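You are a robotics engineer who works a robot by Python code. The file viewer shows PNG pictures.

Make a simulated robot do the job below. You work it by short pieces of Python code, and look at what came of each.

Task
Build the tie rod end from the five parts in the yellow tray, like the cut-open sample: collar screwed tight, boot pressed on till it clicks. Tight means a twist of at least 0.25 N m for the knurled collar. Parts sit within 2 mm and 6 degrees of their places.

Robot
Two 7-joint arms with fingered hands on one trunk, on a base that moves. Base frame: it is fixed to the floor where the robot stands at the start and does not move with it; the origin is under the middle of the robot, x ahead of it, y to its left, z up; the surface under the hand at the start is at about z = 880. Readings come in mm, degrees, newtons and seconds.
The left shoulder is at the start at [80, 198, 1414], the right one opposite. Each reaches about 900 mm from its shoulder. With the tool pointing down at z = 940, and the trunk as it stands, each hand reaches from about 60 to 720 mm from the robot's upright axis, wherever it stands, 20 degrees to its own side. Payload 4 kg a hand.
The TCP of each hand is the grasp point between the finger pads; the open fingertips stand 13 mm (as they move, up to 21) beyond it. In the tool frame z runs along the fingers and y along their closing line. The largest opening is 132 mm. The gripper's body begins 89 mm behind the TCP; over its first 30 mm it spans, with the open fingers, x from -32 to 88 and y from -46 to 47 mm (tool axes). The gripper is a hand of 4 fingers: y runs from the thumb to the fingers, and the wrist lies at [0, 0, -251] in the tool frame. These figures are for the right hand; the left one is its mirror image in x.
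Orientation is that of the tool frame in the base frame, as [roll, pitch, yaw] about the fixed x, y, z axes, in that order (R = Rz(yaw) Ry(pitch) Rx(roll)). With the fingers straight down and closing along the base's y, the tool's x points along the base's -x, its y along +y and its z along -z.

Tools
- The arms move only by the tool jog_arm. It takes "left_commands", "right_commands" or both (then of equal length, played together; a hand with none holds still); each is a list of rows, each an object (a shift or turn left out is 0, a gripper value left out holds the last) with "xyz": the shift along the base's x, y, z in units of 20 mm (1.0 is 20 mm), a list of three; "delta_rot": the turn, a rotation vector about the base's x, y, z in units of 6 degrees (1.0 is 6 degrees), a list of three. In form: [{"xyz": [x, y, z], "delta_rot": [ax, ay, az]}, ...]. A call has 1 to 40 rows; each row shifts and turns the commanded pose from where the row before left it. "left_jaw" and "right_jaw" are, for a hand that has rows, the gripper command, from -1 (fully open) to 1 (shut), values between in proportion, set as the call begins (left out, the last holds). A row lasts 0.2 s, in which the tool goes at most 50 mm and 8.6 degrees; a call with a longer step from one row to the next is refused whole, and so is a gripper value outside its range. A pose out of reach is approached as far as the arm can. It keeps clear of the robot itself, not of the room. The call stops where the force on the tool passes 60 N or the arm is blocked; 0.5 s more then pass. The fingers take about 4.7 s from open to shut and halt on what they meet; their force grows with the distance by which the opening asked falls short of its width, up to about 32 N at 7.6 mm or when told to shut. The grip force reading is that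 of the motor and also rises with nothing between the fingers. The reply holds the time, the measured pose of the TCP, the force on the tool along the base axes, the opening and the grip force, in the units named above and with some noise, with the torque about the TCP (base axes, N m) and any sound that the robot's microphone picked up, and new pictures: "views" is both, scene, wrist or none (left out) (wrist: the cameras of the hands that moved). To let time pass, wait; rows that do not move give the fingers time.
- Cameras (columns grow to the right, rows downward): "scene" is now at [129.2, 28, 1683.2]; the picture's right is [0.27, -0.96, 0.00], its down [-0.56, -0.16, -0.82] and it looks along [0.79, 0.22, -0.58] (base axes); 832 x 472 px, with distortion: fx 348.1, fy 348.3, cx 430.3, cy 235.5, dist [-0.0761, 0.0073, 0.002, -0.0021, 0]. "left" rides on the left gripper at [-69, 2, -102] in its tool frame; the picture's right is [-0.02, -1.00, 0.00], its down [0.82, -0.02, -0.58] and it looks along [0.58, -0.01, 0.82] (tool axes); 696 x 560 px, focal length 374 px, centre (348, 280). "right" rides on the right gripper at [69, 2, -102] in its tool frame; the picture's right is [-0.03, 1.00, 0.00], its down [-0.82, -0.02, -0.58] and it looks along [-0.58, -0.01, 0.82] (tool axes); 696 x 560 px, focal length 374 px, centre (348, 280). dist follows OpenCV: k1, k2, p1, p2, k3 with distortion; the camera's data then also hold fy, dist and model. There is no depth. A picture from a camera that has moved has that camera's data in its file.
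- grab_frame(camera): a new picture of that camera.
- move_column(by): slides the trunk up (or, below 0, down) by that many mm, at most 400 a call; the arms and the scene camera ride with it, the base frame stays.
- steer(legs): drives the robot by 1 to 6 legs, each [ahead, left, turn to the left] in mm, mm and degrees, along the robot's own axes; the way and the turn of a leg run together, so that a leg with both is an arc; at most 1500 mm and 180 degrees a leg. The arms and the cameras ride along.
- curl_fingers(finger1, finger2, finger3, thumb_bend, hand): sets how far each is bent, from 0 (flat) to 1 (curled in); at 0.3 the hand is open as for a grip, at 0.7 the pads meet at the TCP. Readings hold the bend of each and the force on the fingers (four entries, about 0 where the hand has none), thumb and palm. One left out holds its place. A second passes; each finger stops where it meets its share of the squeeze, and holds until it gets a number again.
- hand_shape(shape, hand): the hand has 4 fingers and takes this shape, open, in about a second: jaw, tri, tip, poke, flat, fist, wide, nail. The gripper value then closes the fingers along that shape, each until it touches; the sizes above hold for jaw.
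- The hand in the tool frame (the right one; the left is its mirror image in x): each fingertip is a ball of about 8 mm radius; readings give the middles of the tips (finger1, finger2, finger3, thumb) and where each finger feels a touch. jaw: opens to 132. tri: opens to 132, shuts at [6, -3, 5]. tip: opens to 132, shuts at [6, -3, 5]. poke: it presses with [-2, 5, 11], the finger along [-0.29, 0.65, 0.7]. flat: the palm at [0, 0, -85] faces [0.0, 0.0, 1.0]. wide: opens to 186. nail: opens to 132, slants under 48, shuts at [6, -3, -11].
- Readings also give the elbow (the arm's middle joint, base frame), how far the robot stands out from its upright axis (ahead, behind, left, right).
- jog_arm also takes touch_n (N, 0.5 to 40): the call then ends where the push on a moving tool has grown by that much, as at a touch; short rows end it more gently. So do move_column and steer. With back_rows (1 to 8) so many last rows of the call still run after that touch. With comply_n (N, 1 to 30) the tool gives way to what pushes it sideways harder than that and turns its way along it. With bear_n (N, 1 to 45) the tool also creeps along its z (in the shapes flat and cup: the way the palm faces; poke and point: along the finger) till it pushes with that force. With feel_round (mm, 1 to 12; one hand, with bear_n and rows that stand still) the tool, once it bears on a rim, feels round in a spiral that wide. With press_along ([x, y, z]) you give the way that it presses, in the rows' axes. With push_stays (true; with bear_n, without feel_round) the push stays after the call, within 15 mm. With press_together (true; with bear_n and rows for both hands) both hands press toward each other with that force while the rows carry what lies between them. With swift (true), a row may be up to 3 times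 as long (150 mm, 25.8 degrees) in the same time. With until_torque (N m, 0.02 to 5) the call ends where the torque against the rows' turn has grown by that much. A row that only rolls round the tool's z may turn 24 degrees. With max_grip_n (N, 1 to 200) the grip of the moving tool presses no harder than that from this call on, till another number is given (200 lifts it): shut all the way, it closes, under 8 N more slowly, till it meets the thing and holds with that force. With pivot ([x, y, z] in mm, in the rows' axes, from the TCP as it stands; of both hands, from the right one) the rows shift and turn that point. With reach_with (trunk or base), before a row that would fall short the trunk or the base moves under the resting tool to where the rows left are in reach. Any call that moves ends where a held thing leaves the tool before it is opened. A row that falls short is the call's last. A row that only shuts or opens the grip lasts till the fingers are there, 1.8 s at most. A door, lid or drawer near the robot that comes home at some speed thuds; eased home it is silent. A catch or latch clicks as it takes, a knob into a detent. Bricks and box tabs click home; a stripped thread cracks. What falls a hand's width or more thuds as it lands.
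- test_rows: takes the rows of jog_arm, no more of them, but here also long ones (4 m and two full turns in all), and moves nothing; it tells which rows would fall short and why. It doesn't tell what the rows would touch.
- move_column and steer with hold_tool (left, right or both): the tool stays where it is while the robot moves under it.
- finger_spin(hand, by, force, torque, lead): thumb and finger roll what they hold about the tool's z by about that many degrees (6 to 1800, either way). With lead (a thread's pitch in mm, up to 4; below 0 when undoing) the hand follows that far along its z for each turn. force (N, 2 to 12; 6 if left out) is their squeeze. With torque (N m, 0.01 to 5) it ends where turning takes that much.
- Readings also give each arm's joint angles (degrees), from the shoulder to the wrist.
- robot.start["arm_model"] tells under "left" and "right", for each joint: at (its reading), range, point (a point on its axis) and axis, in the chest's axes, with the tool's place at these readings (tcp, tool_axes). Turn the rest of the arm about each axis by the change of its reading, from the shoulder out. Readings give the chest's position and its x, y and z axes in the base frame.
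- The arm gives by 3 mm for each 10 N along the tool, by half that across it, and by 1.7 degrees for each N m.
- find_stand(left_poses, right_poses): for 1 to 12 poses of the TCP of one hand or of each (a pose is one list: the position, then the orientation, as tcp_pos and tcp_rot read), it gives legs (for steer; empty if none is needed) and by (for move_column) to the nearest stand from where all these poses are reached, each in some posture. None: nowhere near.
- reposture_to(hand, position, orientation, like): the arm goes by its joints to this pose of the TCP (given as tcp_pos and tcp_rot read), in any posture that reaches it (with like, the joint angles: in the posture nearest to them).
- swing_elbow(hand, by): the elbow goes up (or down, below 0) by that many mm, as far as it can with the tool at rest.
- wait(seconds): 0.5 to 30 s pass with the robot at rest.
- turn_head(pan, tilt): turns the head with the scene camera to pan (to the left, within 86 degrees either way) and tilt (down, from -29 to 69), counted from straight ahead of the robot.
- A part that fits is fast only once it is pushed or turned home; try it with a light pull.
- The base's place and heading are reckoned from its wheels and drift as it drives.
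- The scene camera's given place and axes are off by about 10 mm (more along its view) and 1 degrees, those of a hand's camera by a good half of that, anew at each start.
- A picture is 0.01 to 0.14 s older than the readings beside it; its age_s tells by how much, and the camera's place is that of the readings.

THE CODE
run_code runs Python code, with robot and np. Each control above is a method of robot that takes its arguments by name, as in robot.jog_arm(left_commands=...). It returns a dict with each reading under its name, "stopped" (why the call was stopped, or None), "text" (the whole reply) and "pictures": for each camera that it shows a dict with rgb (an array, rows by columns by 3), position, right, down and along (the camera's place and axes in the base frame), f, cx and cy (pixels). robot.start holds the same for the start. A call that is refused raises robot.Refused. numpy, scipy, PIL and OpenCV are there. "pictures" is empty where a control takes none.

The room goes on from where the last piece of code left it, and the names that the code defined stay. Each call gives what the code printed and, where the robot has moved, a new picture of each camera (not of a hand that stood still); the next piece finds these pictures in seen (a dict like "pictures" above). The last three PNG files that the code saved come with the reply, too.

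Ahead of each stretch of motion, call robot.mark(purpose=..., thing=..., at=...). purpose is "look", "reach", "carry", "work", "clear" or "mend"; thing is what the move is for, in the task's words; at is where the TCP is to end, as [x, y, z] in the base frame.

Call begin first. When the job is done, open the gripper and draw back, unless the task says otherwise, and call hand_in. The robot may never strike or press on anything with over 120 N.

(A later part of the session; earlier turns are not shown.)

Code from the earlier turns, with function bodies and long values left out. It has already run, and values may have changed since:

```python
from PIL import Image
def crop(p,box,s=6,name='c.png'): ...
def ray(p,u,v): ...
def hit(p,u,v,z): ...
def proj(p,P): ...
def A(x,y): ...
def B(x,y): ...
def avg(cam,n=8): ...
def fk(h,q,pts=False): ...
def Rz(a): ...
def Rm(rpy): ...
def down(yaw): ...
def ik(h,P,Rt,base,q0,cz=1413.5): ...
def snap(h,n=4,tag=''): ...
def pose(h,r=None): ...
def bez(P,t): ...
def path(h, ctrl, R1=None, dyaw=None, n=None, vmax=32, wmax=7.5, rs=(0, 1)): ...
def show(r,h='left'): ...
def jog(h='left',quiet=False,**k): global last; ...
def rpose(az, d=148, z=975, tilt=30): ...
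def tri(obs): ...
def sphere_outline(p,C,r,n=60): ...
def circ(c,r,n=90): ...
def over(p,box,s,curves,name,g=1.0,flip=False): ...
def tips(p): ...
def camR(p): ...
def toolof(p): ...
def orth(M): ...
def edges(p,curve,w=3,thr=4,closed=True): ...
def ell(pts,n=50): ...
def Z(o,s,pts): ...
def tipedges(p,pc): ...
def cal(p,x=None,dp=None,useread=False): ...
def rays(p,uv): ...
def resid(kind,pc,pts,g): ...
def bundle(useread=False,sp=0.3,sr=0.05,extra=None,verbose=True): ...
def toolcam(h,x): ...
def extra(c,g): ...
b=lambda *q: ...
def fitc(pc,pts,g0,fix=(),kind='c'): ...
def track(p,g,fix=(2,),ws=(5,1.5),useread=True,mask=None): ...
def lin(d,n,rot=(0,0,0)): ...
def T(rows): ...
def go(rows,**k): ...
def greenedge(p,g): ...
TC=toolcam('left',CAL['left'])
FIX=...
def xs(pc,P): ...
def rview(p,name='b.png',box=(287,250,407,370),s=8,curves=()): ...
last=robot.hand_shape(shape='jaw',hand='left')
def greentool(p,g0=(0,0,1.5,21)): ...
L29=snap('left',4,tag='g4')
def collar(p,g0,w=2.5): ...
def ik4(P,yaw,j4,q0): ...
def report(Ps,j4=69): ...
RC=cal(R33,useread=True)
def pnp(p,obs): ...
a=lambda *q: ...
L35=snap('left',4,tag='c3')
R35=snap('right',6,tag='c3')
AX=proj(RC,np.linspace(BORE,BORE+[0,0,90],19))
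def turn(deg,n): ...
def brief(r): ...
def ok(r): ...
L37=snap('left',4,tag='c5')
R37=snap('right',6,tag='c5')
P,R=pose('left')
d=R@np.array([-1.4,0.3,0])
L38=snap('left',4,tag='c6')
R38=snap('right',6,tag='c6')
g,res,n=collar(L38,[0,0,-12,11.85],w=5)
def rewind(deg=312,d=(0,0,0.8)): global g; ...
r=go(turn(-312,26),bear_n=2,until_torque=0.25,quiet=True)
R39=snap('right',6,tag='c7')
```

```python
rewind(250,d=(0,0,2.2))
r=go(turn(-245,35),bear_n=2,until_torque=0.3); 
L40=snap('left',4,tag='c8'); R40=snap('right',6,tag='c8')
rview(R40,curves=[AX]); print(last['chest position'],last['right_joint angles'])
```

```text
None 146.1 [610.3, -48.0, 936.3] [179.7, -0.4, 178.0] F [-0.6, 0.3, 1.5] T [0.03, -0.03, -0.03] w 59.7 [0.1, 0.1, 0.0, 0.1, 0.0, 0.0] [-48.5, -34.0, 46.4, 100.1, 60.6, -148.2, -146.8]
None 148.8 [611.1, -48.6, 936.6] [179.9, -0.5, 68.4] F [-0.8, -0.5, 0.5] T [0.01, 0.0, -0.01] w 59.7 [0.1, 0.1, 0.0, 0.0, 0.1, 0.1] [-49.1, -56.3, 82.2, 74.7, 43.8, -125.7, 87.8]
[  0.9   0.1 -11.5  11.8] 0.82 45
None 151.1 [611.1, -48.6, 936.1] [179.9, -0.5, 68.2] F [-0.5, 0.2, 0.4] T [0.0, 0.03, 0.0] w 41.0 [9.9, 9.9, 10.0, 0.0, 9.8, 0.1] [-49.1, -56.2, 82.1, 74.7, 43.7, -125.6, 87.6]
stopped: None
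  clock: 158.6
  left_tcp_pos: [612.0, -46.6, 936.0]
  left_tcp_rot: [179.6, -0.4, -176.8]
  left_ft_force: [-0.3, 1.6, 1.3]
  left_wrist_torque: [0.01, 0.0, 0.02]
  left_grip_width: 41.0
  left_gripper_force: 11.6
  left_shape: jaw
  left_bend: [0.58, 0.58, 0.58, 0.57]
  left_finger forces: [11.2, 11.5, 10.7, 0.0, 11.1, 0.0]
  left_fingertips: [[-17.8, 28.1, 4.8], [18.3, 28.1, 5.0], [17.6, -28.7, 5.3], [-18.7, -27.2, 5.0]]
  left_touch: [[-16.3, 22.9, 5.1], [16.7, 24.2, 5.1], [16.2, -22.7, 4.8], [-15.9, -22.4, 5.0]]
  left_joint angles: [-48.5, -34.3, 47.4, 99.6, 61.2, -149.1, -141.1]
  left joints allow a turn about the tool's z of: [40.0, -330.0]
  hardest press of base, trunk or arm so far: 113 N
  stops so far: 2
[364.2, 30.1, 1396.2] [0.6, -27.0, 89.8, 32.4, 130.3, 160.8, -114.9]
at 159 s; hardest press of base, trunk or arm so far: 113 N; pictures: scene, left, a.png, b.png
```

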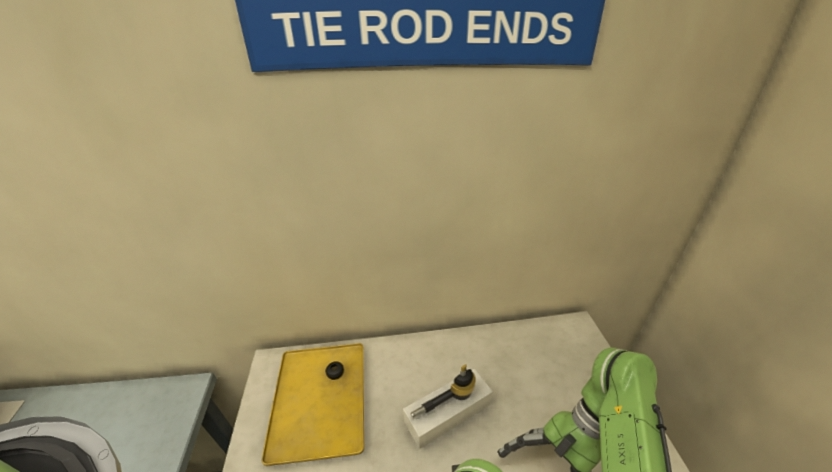

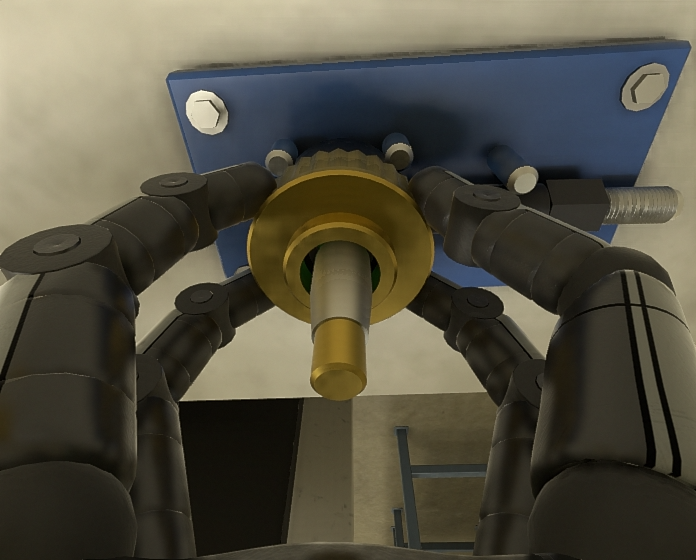

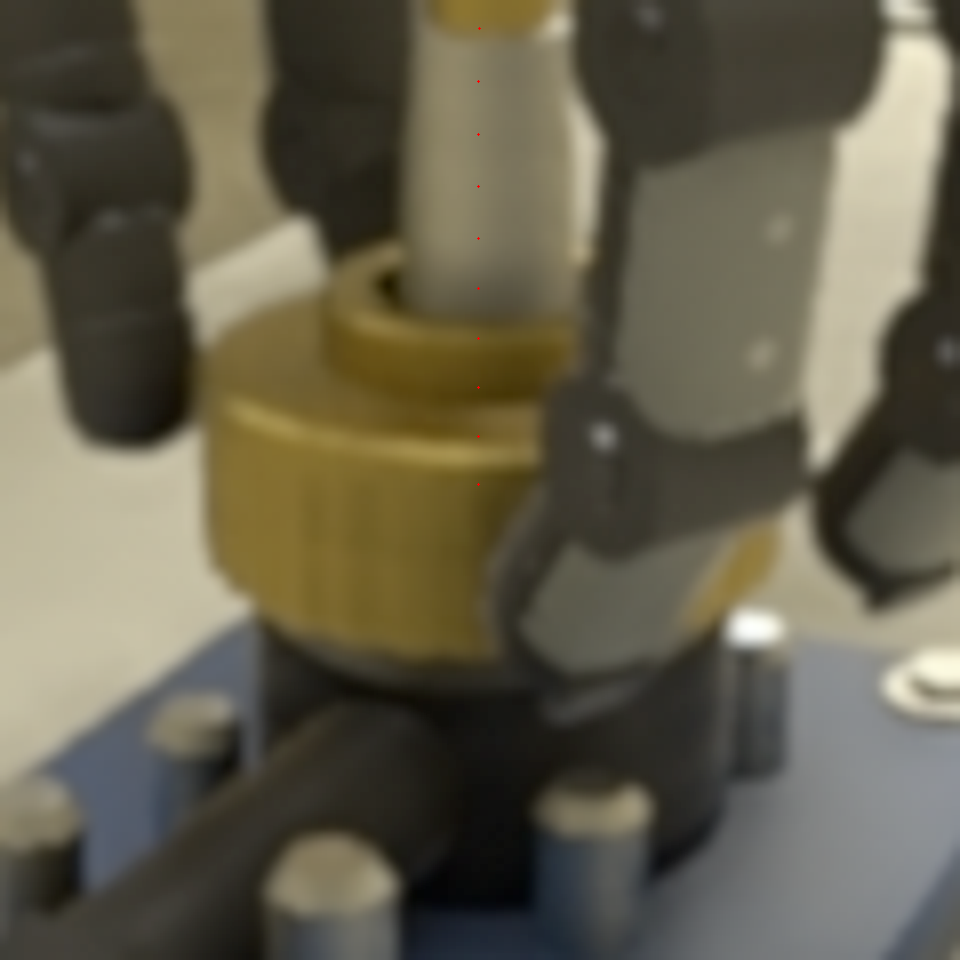

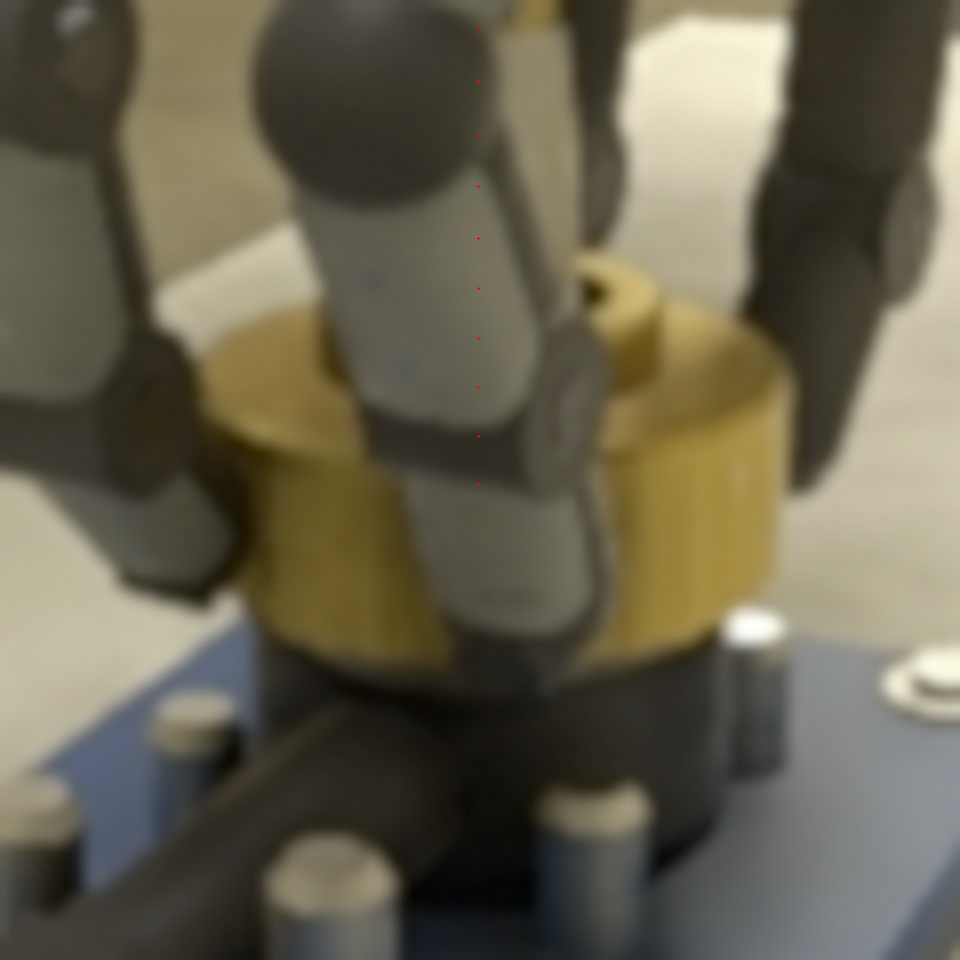

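```python
def necktop(p,obs,g0=(0,0,-12,11.85)):
    dd,e=pnp(p,obs); P,R=pose('left',p['read'])
    g=np.array([0,0,-4.5,28.15]); 
    gn,res,n=collar(p,g0,w=5); g[:2]=gn[:2]; g[2]=gn[2]+7.3
    e2=edges(p,proj(TC,circ(g[:3],g[3],90)),1.5,thr=2); g2,r2=fitc(TC,e2,g,fix=(3,))
    print('pnp',dd,e,'neck',P+dd+R@gn[:3],res,'shoulder',P+dd+R@g2[:3],r2)
necktop(L35,dict(pin_h=Z((230,0),4,[(376,514)])[0],pin_f=Z((230,0),4,[(760,90)])[0],pin_n=Z((230,0),4,[(1058,351)])[0]))
necktop(L40,dict(pin_h=(400.5,157.5),pin_f=(525,181),bolt=(0,0)) if False else dict(pin_h=(400.5,157.5),pin_f=(525,181)))
dd,e=pnp(L29,dict(pin_a=Z((230,100),5,[(369,205)])[0],pin_b=Z((230,100),5,[(920,392)])[0],pin_n=(172,127))); P,R=pose('left',L29['read'])
print(dd,e,'ring top',P+dd+R@np.array([.6,-.3,5.7]),'housing top',P+dd+R@np.array([1,0,13.5]))
over(L40,(220,110,560,420),4,[xs(cal(L40,useread=True),v) for v in FIX.values()],'a.png',g=.6)
```

```text
pnp [ 0.9  0.7 -0.1] [-0.8 -1.2  0.4  0.7  0.3  0.3] neck [610.1 -46.9 951.7] 1.05 shoulder [609.8 -46.5 944.1] 0.99
pnp [-0.8 -0.2  0.1] [ 0.1 -0.5 -0.1  0.5] neck [610.4 -46.6 948.4] 0.74 shoulder [609.8 -46.7 940.5] 1.27
[-0.   0.9 -1. ] [ 0.2 -0.1 -0.1 -0.  -0.1  0.1] ring top [608.8 -46.9 935.5] housing top [609.3 -47.  927.7]
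at 159 s; hardest press of base, trunk or arm so far: 113 N; pictures: a.png
```

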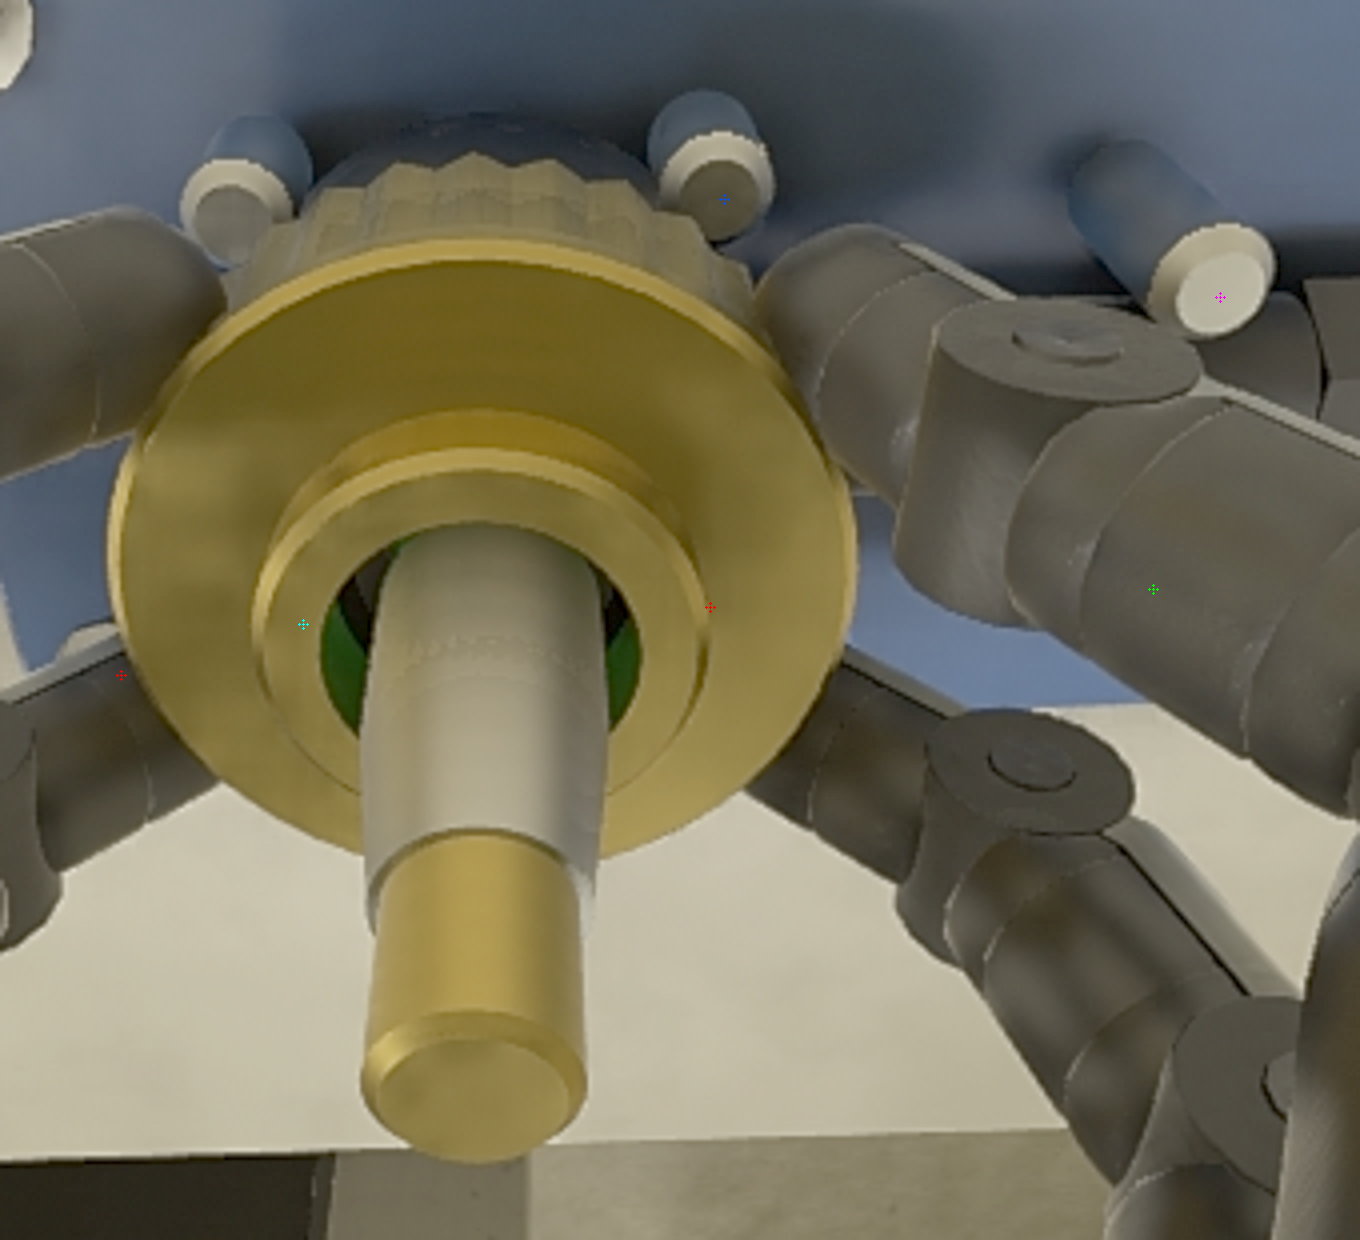

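```python
rewind(230,d=(0,0,1.0))
r=go(turn(-231,33),bear_n=2,until_torque=0.3); 
L41=snap('left',4,tag='c9'); R41=snap('right',6,tag='c9')
rview(R41,curves=[AX]); print(last['chest position'],last['right_joint angles'])
```

```text
None 160.0 [611.2, -48.1, 935.1] [179.6, -0.3, -176.6] F [0.7, 0.3, -0.6] T [-0.02, 0.0, 0.01] w 59.0 [0.0, 0.0, 0.1, 0.0, 0.0, 0.0] [-48.4, -34.3, 47.2, 99.7, 61.1, -148.9, -141.1]
None 162.5 [611.6, -47.2, 935.9] [180.0, -0.3, 53.3] F [0.8, -0.4, -0.4] T [0.01, 0.02, 0.01] w 59.4 [0.0, 0.1, 0.0, 0.1, 0.1, 0.0] [-48.7, -56.2, 81.4, 75.6, 44.1, -125.8, 72.4]
[ -0.3   0.2 -11.9  11.8] 1.01 48
None 164.6 [611.8, -47.3, 935.7] [180.0, -0.2, 53.0] F [-0.1, 0.6, -0.6] T [0.01, -0.02, 0.04] w 42.7 [10.7, 9.1, 10.6, 0.0, 9.0, 0.0] [-48.7, -56.2, 81.4, 75.6, 44.1, -125.8, 72.1]
stopped: None
  clock: 171.7
  left_tcp_pos: [610.8, -48.2, 935.0]
  left_tcp_rot: [179.7, -0.5, -178.1]
  left_ft_force: [-2.7, 0.6, 2.1]
  left_wrist_torque: [-0.01, 0.02, -0.01]
  left_grip_width: 42.7
  left_gripper_force: 11.9
  left_shape: jaw
  left_bend: [0.57, 0.58, 0.58, 0.57]
  left_finger forces: [11.3, 10.0, 11.3, 0.0, 9.3, 0.1]
  left_fingertips: [[-18.5, 28.6, 5.4], [17.9, 27.2, 5.9], [18.0, -28.3, 5.9], [-19.0, -28.3, 5.2]]
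  left_touch: [[-16.8, 24.0, 5.6], [14.6, 22.6, 4.3], [15.9, -23.7, 5.3], [-14.7, -24.0, 5.0]]
  left_joint angles: [-48.3, -35.1, 48.5, 99.0, 60.8, -148.3, -143.1]
  left joints allow a turn about the tool's z of: [40.0, -330.0]
  hardest press of base, trunk or arm so far: 113 N
  stops so far: 2
[363.4, 30.1, 1395.5] [0.6, -27.1, 90.2, 32.1, 130.1, 161.0, -115.0]
at 172 s; hardest press of base, trunk or arm so far: 113 N; pictures: scene, a.png, b.png
```

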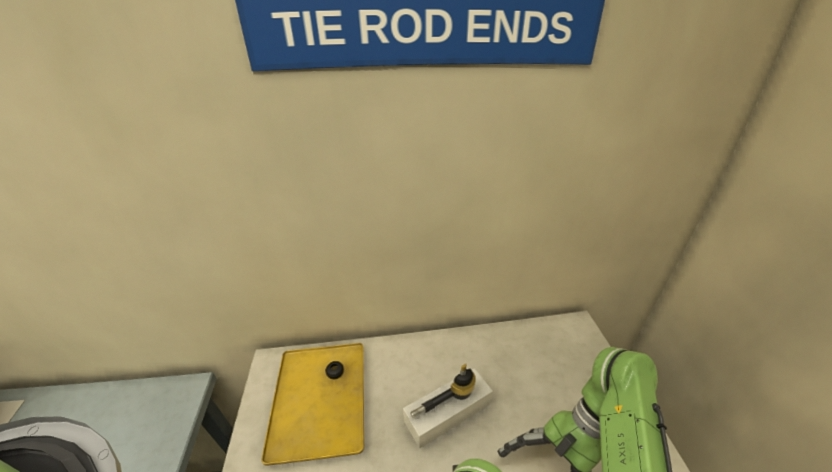

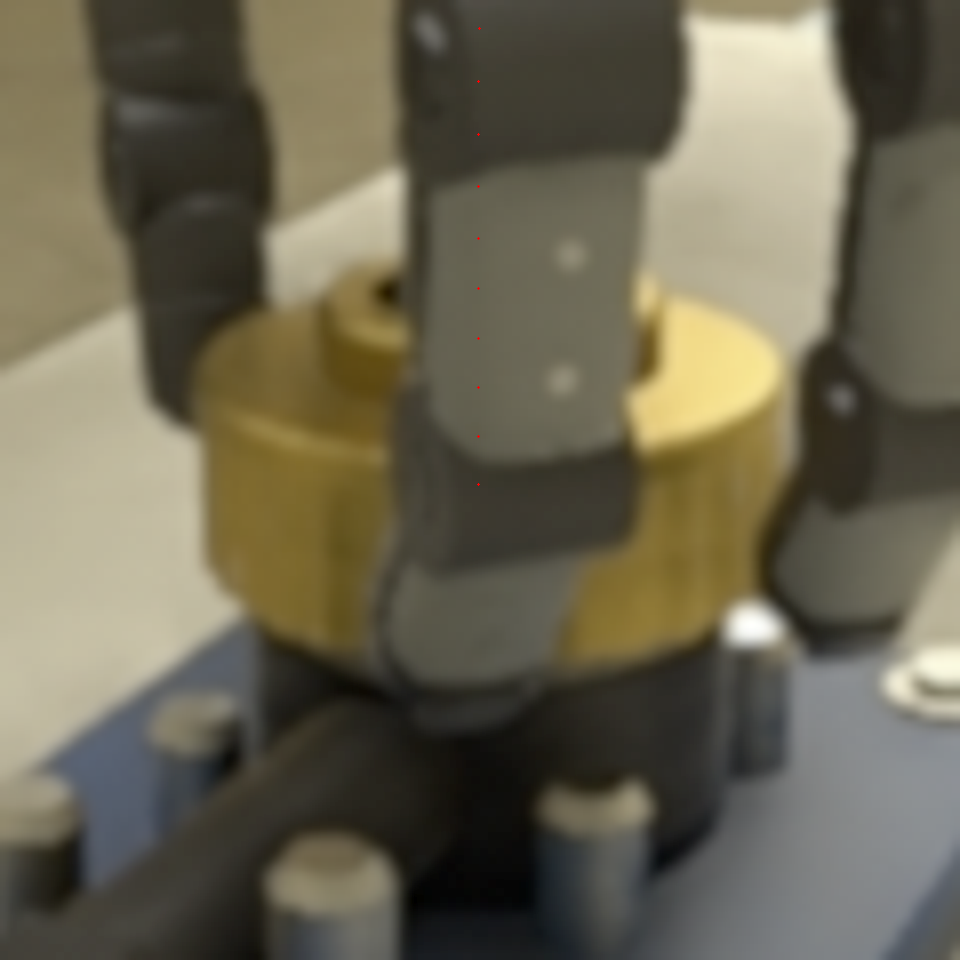

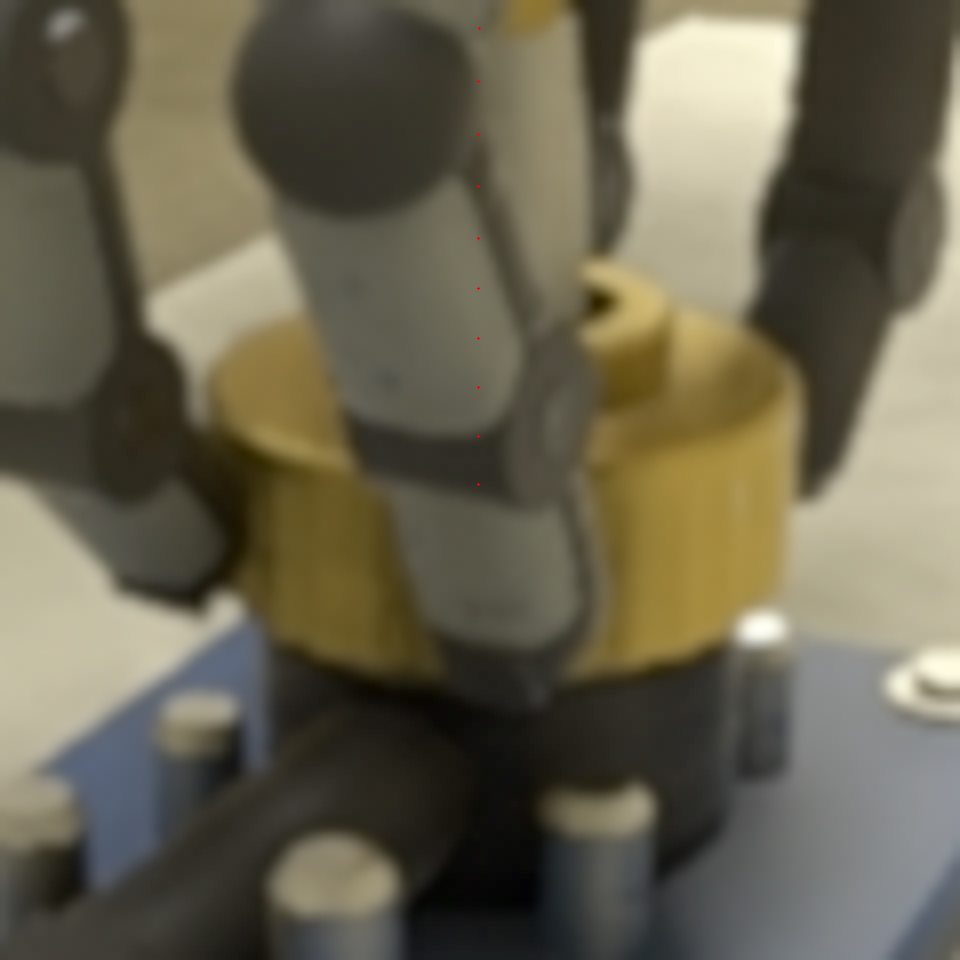

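```python
print('hole bottom',fitc(TC,Z((220,130),5,[(600,755),(470,708),(730,706)]),[-0.6,0.7,0,11.85],fix=(0,1,3)),'top -11.6')
print('collar bottom',fitc(TC,Z((220,130),5,[(608,63),(507,70),(710,76)]),[-0.6,0.7,15,29.2],fix=(0,1,3)))
def studtop(p,g0):
    g=np.array(g0,float)
    for w in (4,2,1.5):
        cu=circ(g[:3],g[3],60); e=edges(p,proj(TC,cu),w,thr=1.5); g,res=fitc(TC,e,g,fix=(3,))
    return g,res
over(L41,(220,110,560,420),4,[xs(cal(L41,useread=True),v) for v in FIX.values()],'a.png',g=.6)
C=np.array([610.5,-47,0])
def cc(zb): return [proj(RC,circ(C+[0,0,zb],29)),proj(RC,circ(C+[0,0,zb+19.7],28.2)),proj(RC,circ(C+[0,0,zb+27],16))]
rview(R35,'b.png',curves=cc(925.5)); rview(R41,'c.png',curves=cc(920))
```

```text
hole bottom (array([-0.6,  0.7, -0.4, 11.8]), 0.38) top -11.6
collar bottom (array([-0.6,  0.7, 15. , 29.2]), 0.21)
at 172 s; hardest press of base, trunk or arm so far: 113 N; pictures: a.png, b.png, c.png
```

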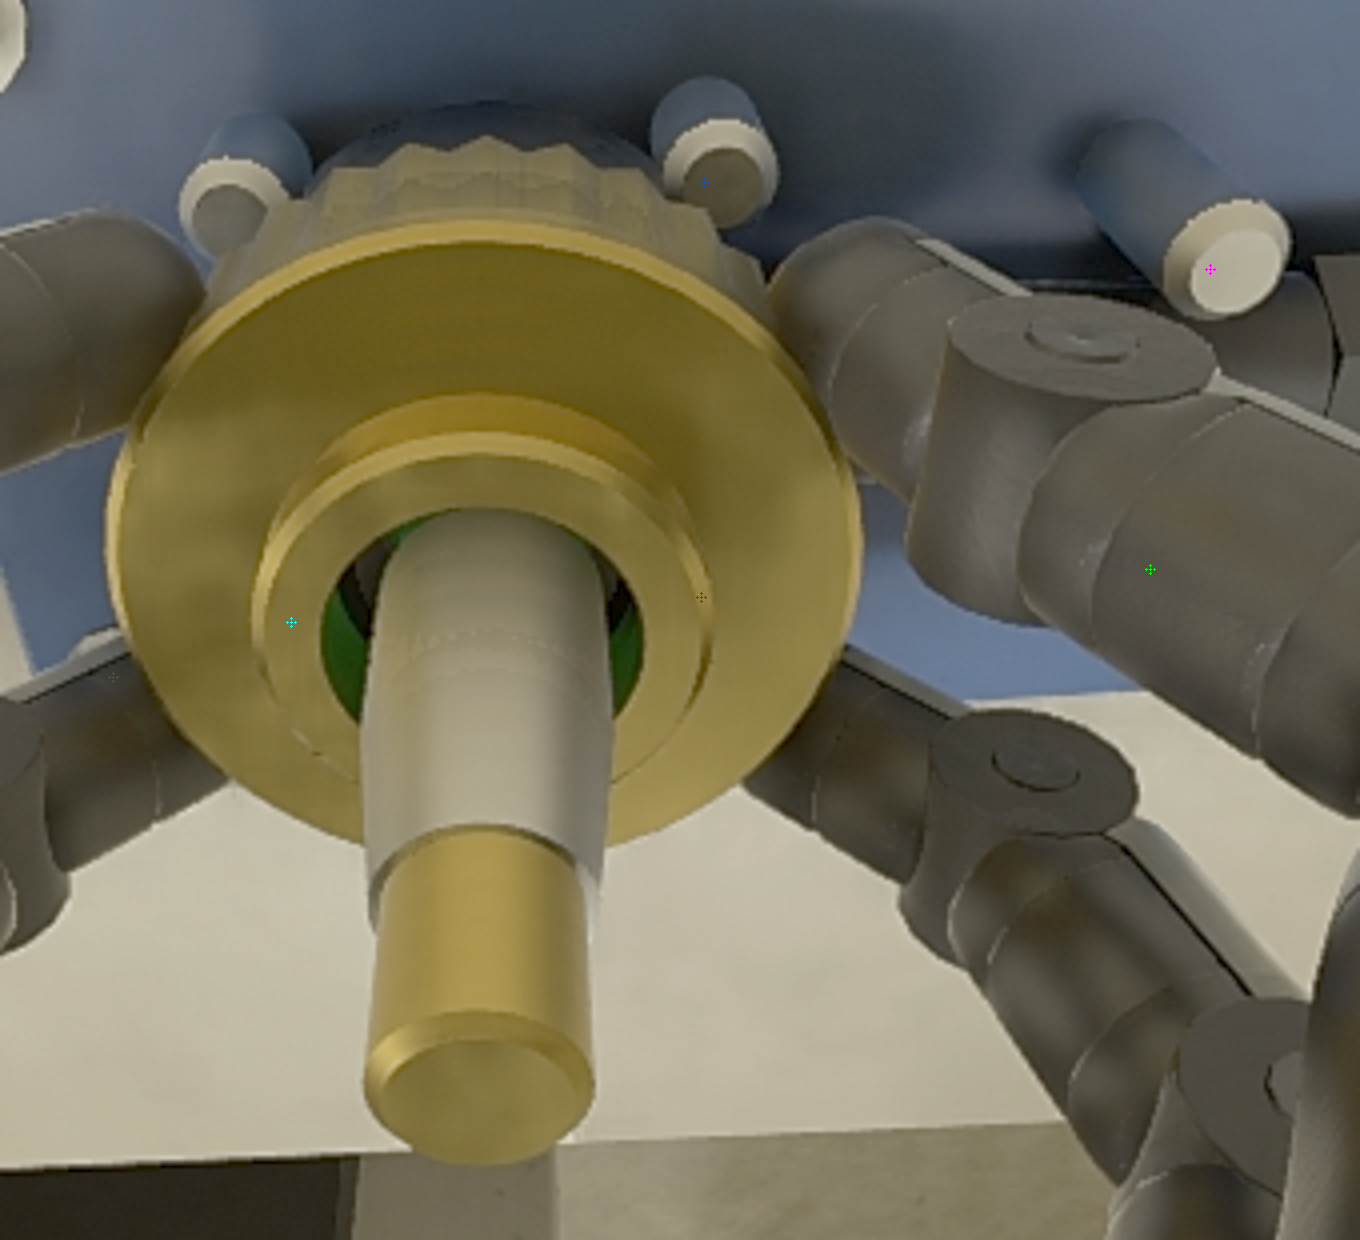

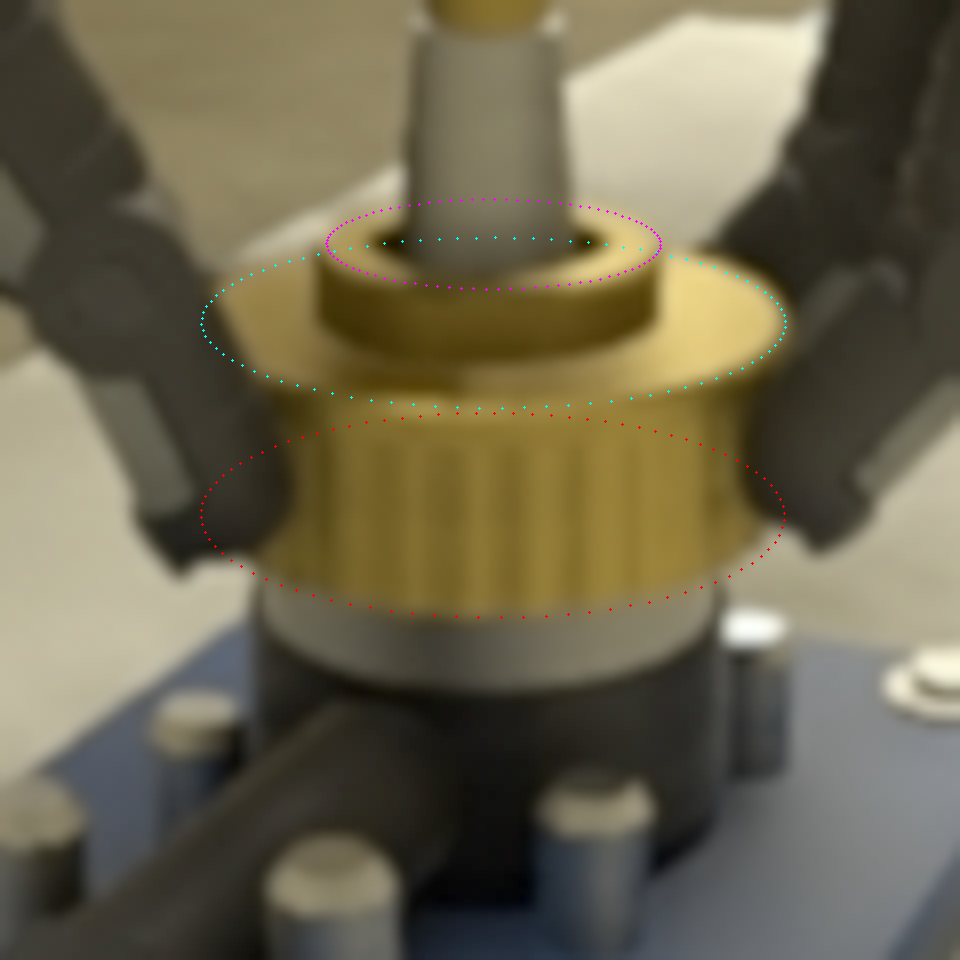

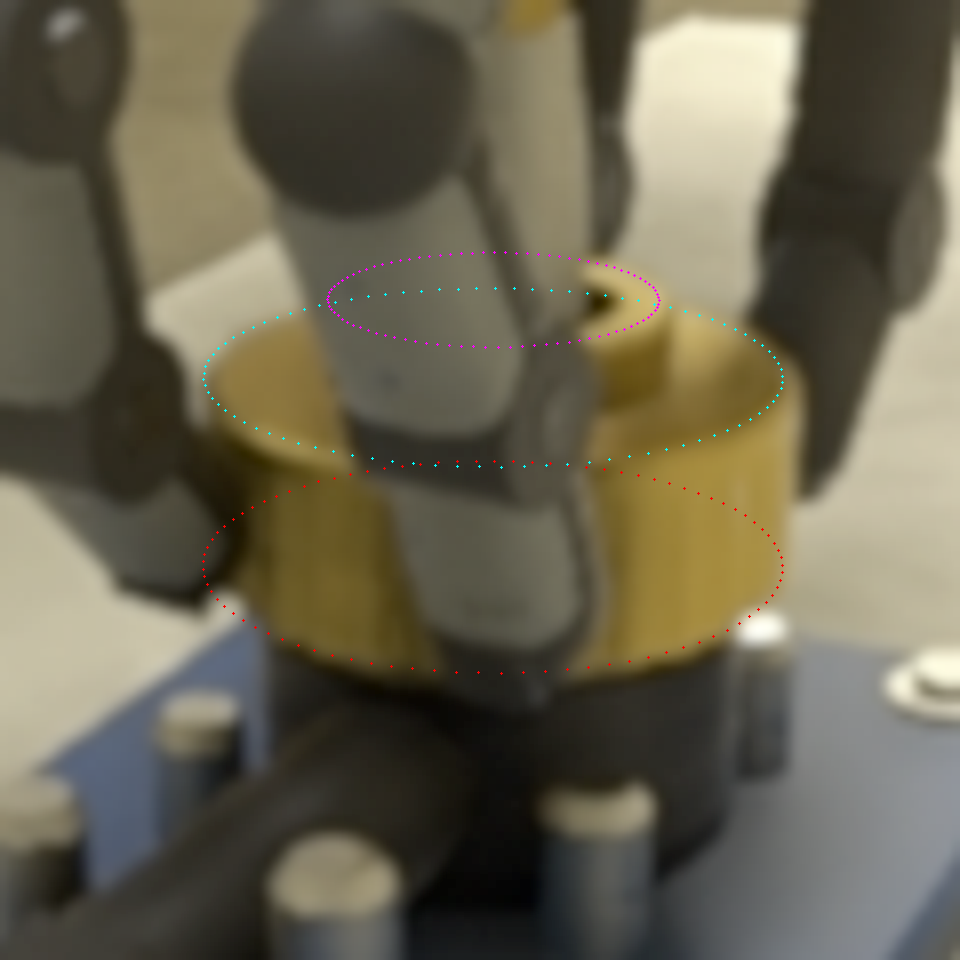

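```python
print(T(turn(-30,6)))
r=go(turn(-30,6),bear_n=2,until_torque=0.35)
L42=snap('left',4,tag='c10'); R42=snap('right',6,tag='c10')
rview(R42,curves=cc(920)); Image.fromarray(L42['rgb']).save('a.png')
```

```text
every row is in reach
stopped: None
  clock: 173.4
  left_tcp_pos: [611.0, -47.8, 934.8]
  left_tcp_rot: [-180.0, -0.3, 152.2]
  left_ft_force: [-3.8, 1.0, 2.0]
  left_wrist_torque: [0.03, 0.02, 0.09]
  left_grip_width: 42.5
  left_gripper_force: 11.7
  left_shape: jaw
  left_bend: [0.57, 0.58, 0.58, 0.57]
  left_finger forces: [11.3, 10.0, 11.5, 0.1, 9.3, 0.0]
  left_fingertips: [[-18.5, 28.6, 5.4], [17.9, 27.2, 5.9], [18.0, -28.3, 5.9], [-19.0, -28.3, 5.2]]
  left_touch: [[-17.1, 24.3, 5.4], [14.0, 23.1, 4.5], [16.0, -23.9, 5.2], [-15.5, -23.2, 4.6]]
  left_joint angles: [-48.3, -31.9, 42.9, 102.9, 63.4, -151.6, -170.2]
  left joints allow a turn about the tool's z of: [10.0, -360.0]
  hardest press of base, trunk or arm so far: 113 N
  stops so far: 2
at 173 s; hardest press of base, trunk or arm so far: 113 N; pictures: scene, left, b.png, a.png
```

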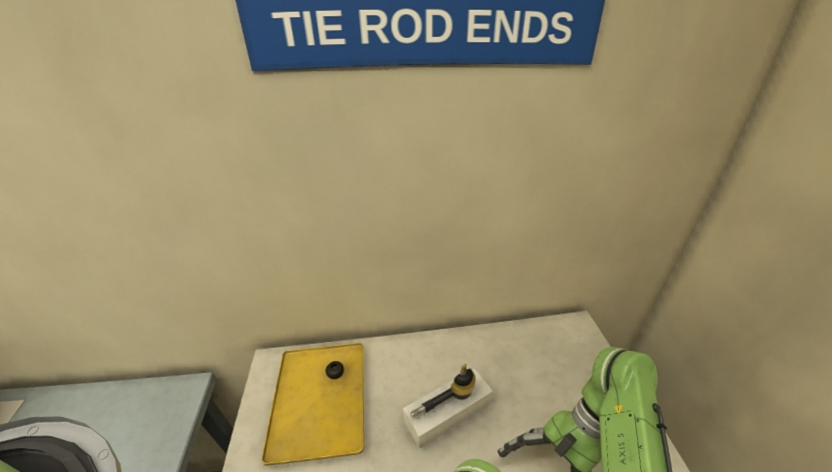

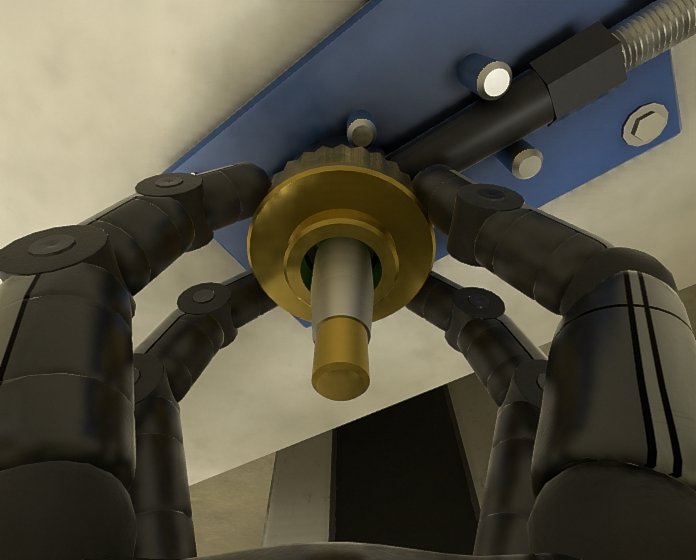

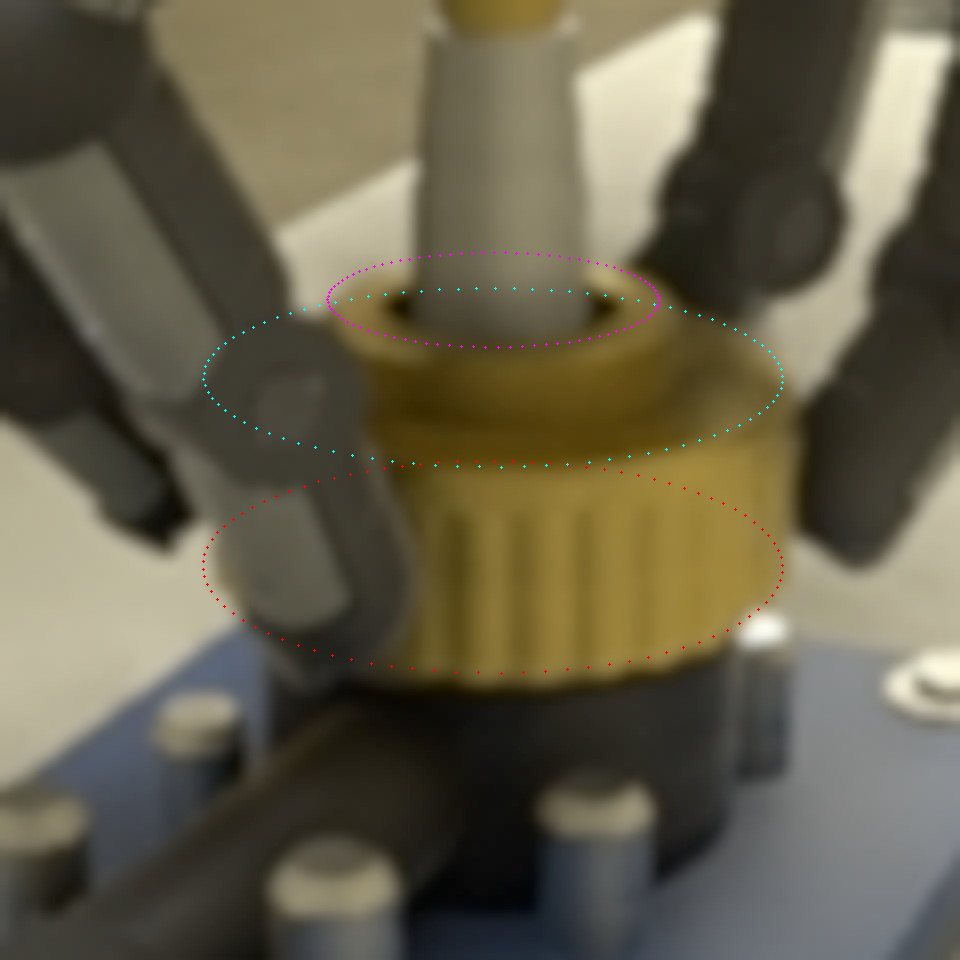

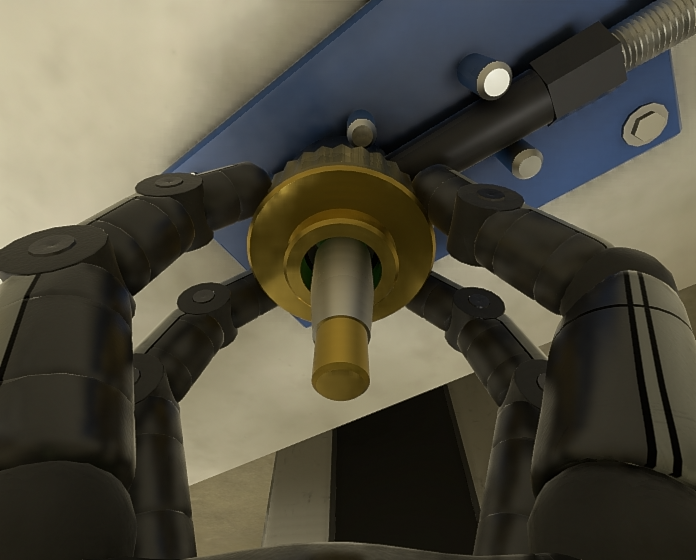

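```python
rewind(265,d=(-0.5,0,0.8))
r=go(turn(-160,40),bear_n=3,until_torque=0.35,max_grip_n=16)
L43=snap('left',4,tag='c11'); R43=snap('right',6,tag='c11')
rview(R43,curves=cc(920)); print(last['chest position'],last['right_joint angles'])
```

```text
None 174.8 [612.0, -47.2, 934.3] [-179.9, -0.3, 152.2] F [0.0, -0.5, 0.1] T [0.03, 0.01, 0.02] w 59.5 [0.0, 0.0, 0.0, 0.0, 0.0, 0.1] [-48.3, -31.8, 42.7, 103.0, 63.3, -151.4, -170.3]
None 178.1 [609.8, -48.5, 935.5] [-179.9, -0.3, 57.1] F [-0.2, -0.3, 0.7] T [0.0, 0.04, 0.02] w 59.7 [0.0, 0.0, 0.0, 0.0, 0.0, 0.0] [-48.9, -56.5, 82.6, 74.5, 44.1, -125.8, 76.3]
[  1.   -0.  -11.3  11.8] 0.68 46
None 180.2 [612.2, -47.3, 935.1] [-179.8, -0.3, 57.1] F [-0.8, 0.0, -1.2] T [0.01, 0.05, -0.01] w 43.1 [10.4, 9.3, 10.4, 0.1, 9.8, 0.0] [-48.7, -56.4, 82.5, 74.5, 44.1, -125.8, 76.0]
stopped: stopped in row 10 (left hand): the torque grew by the amount asked; the commanded pose is now the measured one
  clock: 183.3
  left_tcp_pos: [611.3, -49.1, 933.4]
  left_tcp_rot: [-179.9, -0.1, 20.8]
  left_ft_force: [1.7, 0.9, 2.0]
  left_wrist_torque: [0.02, 0.01, 0.07]
  left_grip_width: 42.0
  left_gripper_force: 16.2
  left_shape: jaw
  left_bend: [0.58, 0.58, 0.58, 0.57]
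  left_finger forces: [14.4, 15.2, 14.3, 0.0, 14.7, 0.1]
  left_fingertips: [[-18.2, 27.6, 5.1], [17.6, 27.3, 4.4], [18.4, -28.2, 4.6], [-20.1, -28.8, 4.0]]
  left_touch: [[-14.8, 24.4, 4.5], [15.5, 24.4, 4.6], [14.5, -24.8, 5.2], [-16.0, -25.3, 5.1]]
  left_joint angles: [-48.4, -53.6, 77.9, 78.1, 45.8, -128.3, 41.3]
  left joints allow a turn about the tool's z of: [240.0, -130.0]
  hardest press of base, trunk or arm so far: 113 N
  stops so far: 2
  stopped in row 10 (left hand): the torque grew by the amount asked; the commanded pose is now the measured one
[363.5, 30.4, 1394.1] [0.6, -27.2, 90.8, 31.8, 129.9, 161.2, -115.3]
at 183 s; hardest press of base, trunk or arm so far: 113 N; pictures: scene, left, a.png, b.png
```

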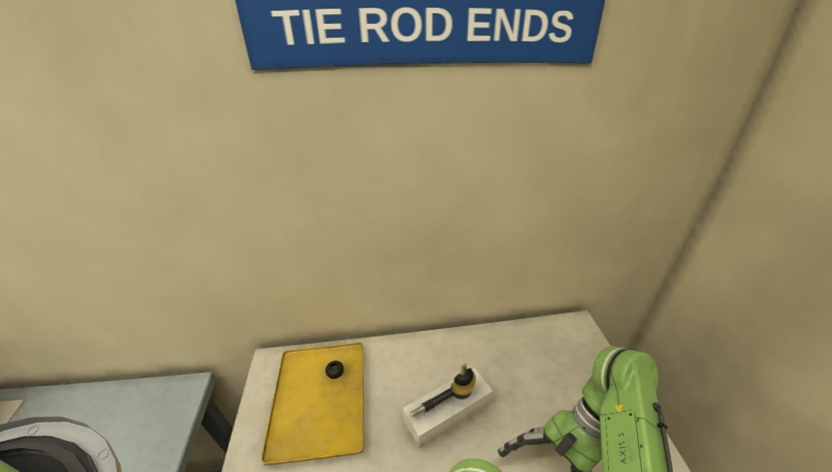

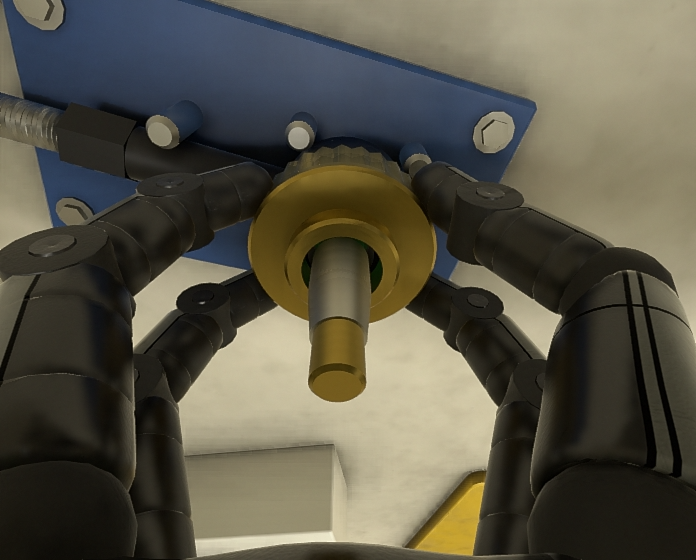

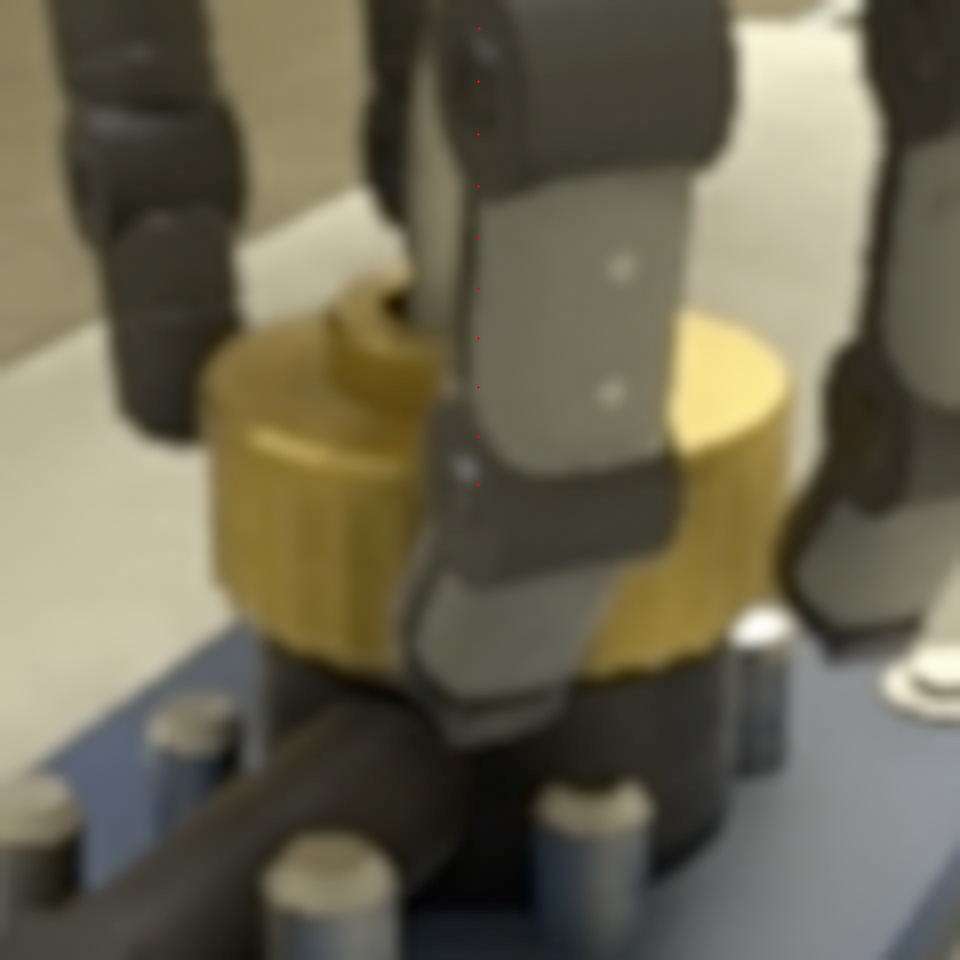

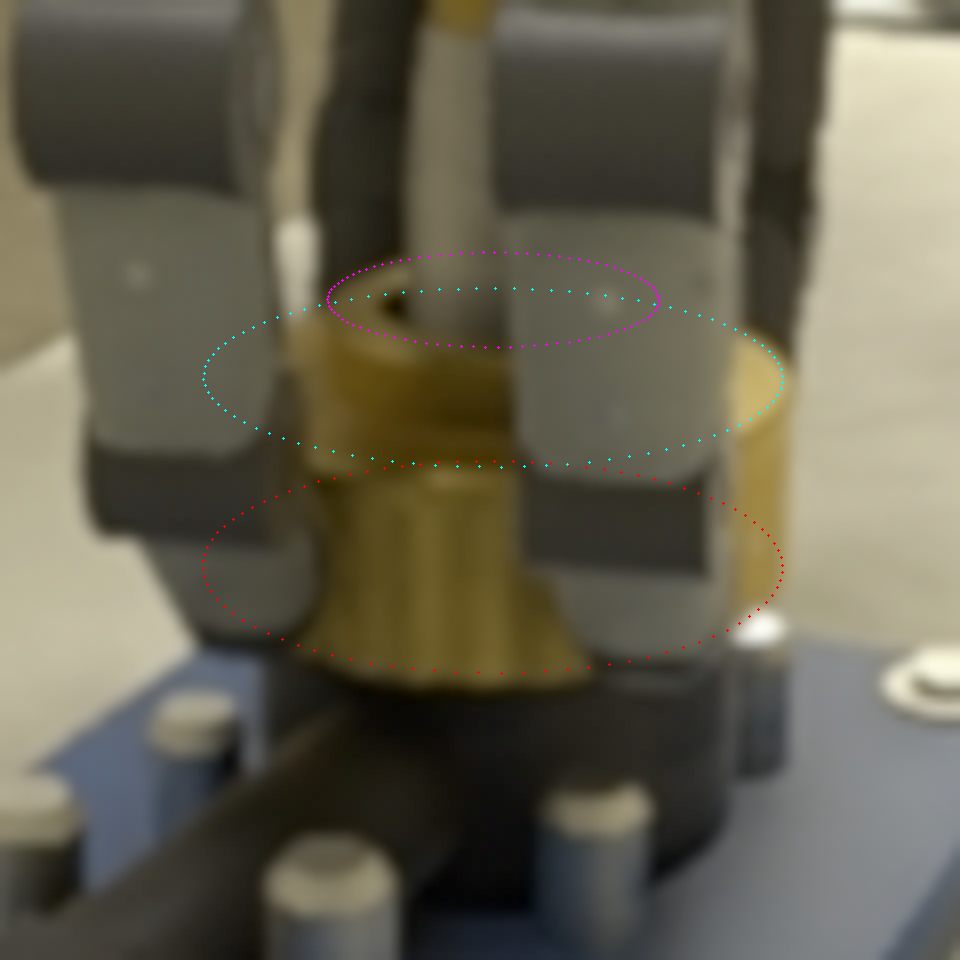

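```python
r=jog(left_commands=turn(-6,4),until_torque=0.55)
```

```text
stopped: None
  clock: 185.0
  left_tcp_pos: [611.6, -49.2, 933.4]
  left_tcp_rot: [-179.8, -0.1, 15.8]
  left_ft_force: [-0.1, 1.9, 1.3]
  left_wrist_torque: [-0.03, 0.0, 0.48]
  left_grip_width: 42.6
  left_gripper_force: 15.8
  left_shape: jaw
  left_bend: [0.58, 0.59, 0.58, 0.57]
  left_finger forces: [13.0, 18.4, 13.0, 0.0, 19.8, 0.0]
  left_fingertips: [[-18.2, 27.6, 5.1], [17.6, 27.3, 4.4], [18.4, -28.2, 4.6], [-19.9, -28.3, 3.7]]
  left_touch: [[-15.4, 25.1, 5.3], [15.5, 24.2, 4.0], [15.4, -23.8, 5.7], [-15.0, -24.1, 3.8]]
  left_joint angles: [-48.4, -53.0, 77.3, 78.3, 46.2, -128.9, 36.5]
  left joints allow a turn about the tool's z of: [230.0, -140.0]
  hardest press of base, trunk or arm so far: 113 N
  stops so far: 2
at 185 s; hardest press of base, trunk or arm so far: 113 N; pictures: scene, left
```

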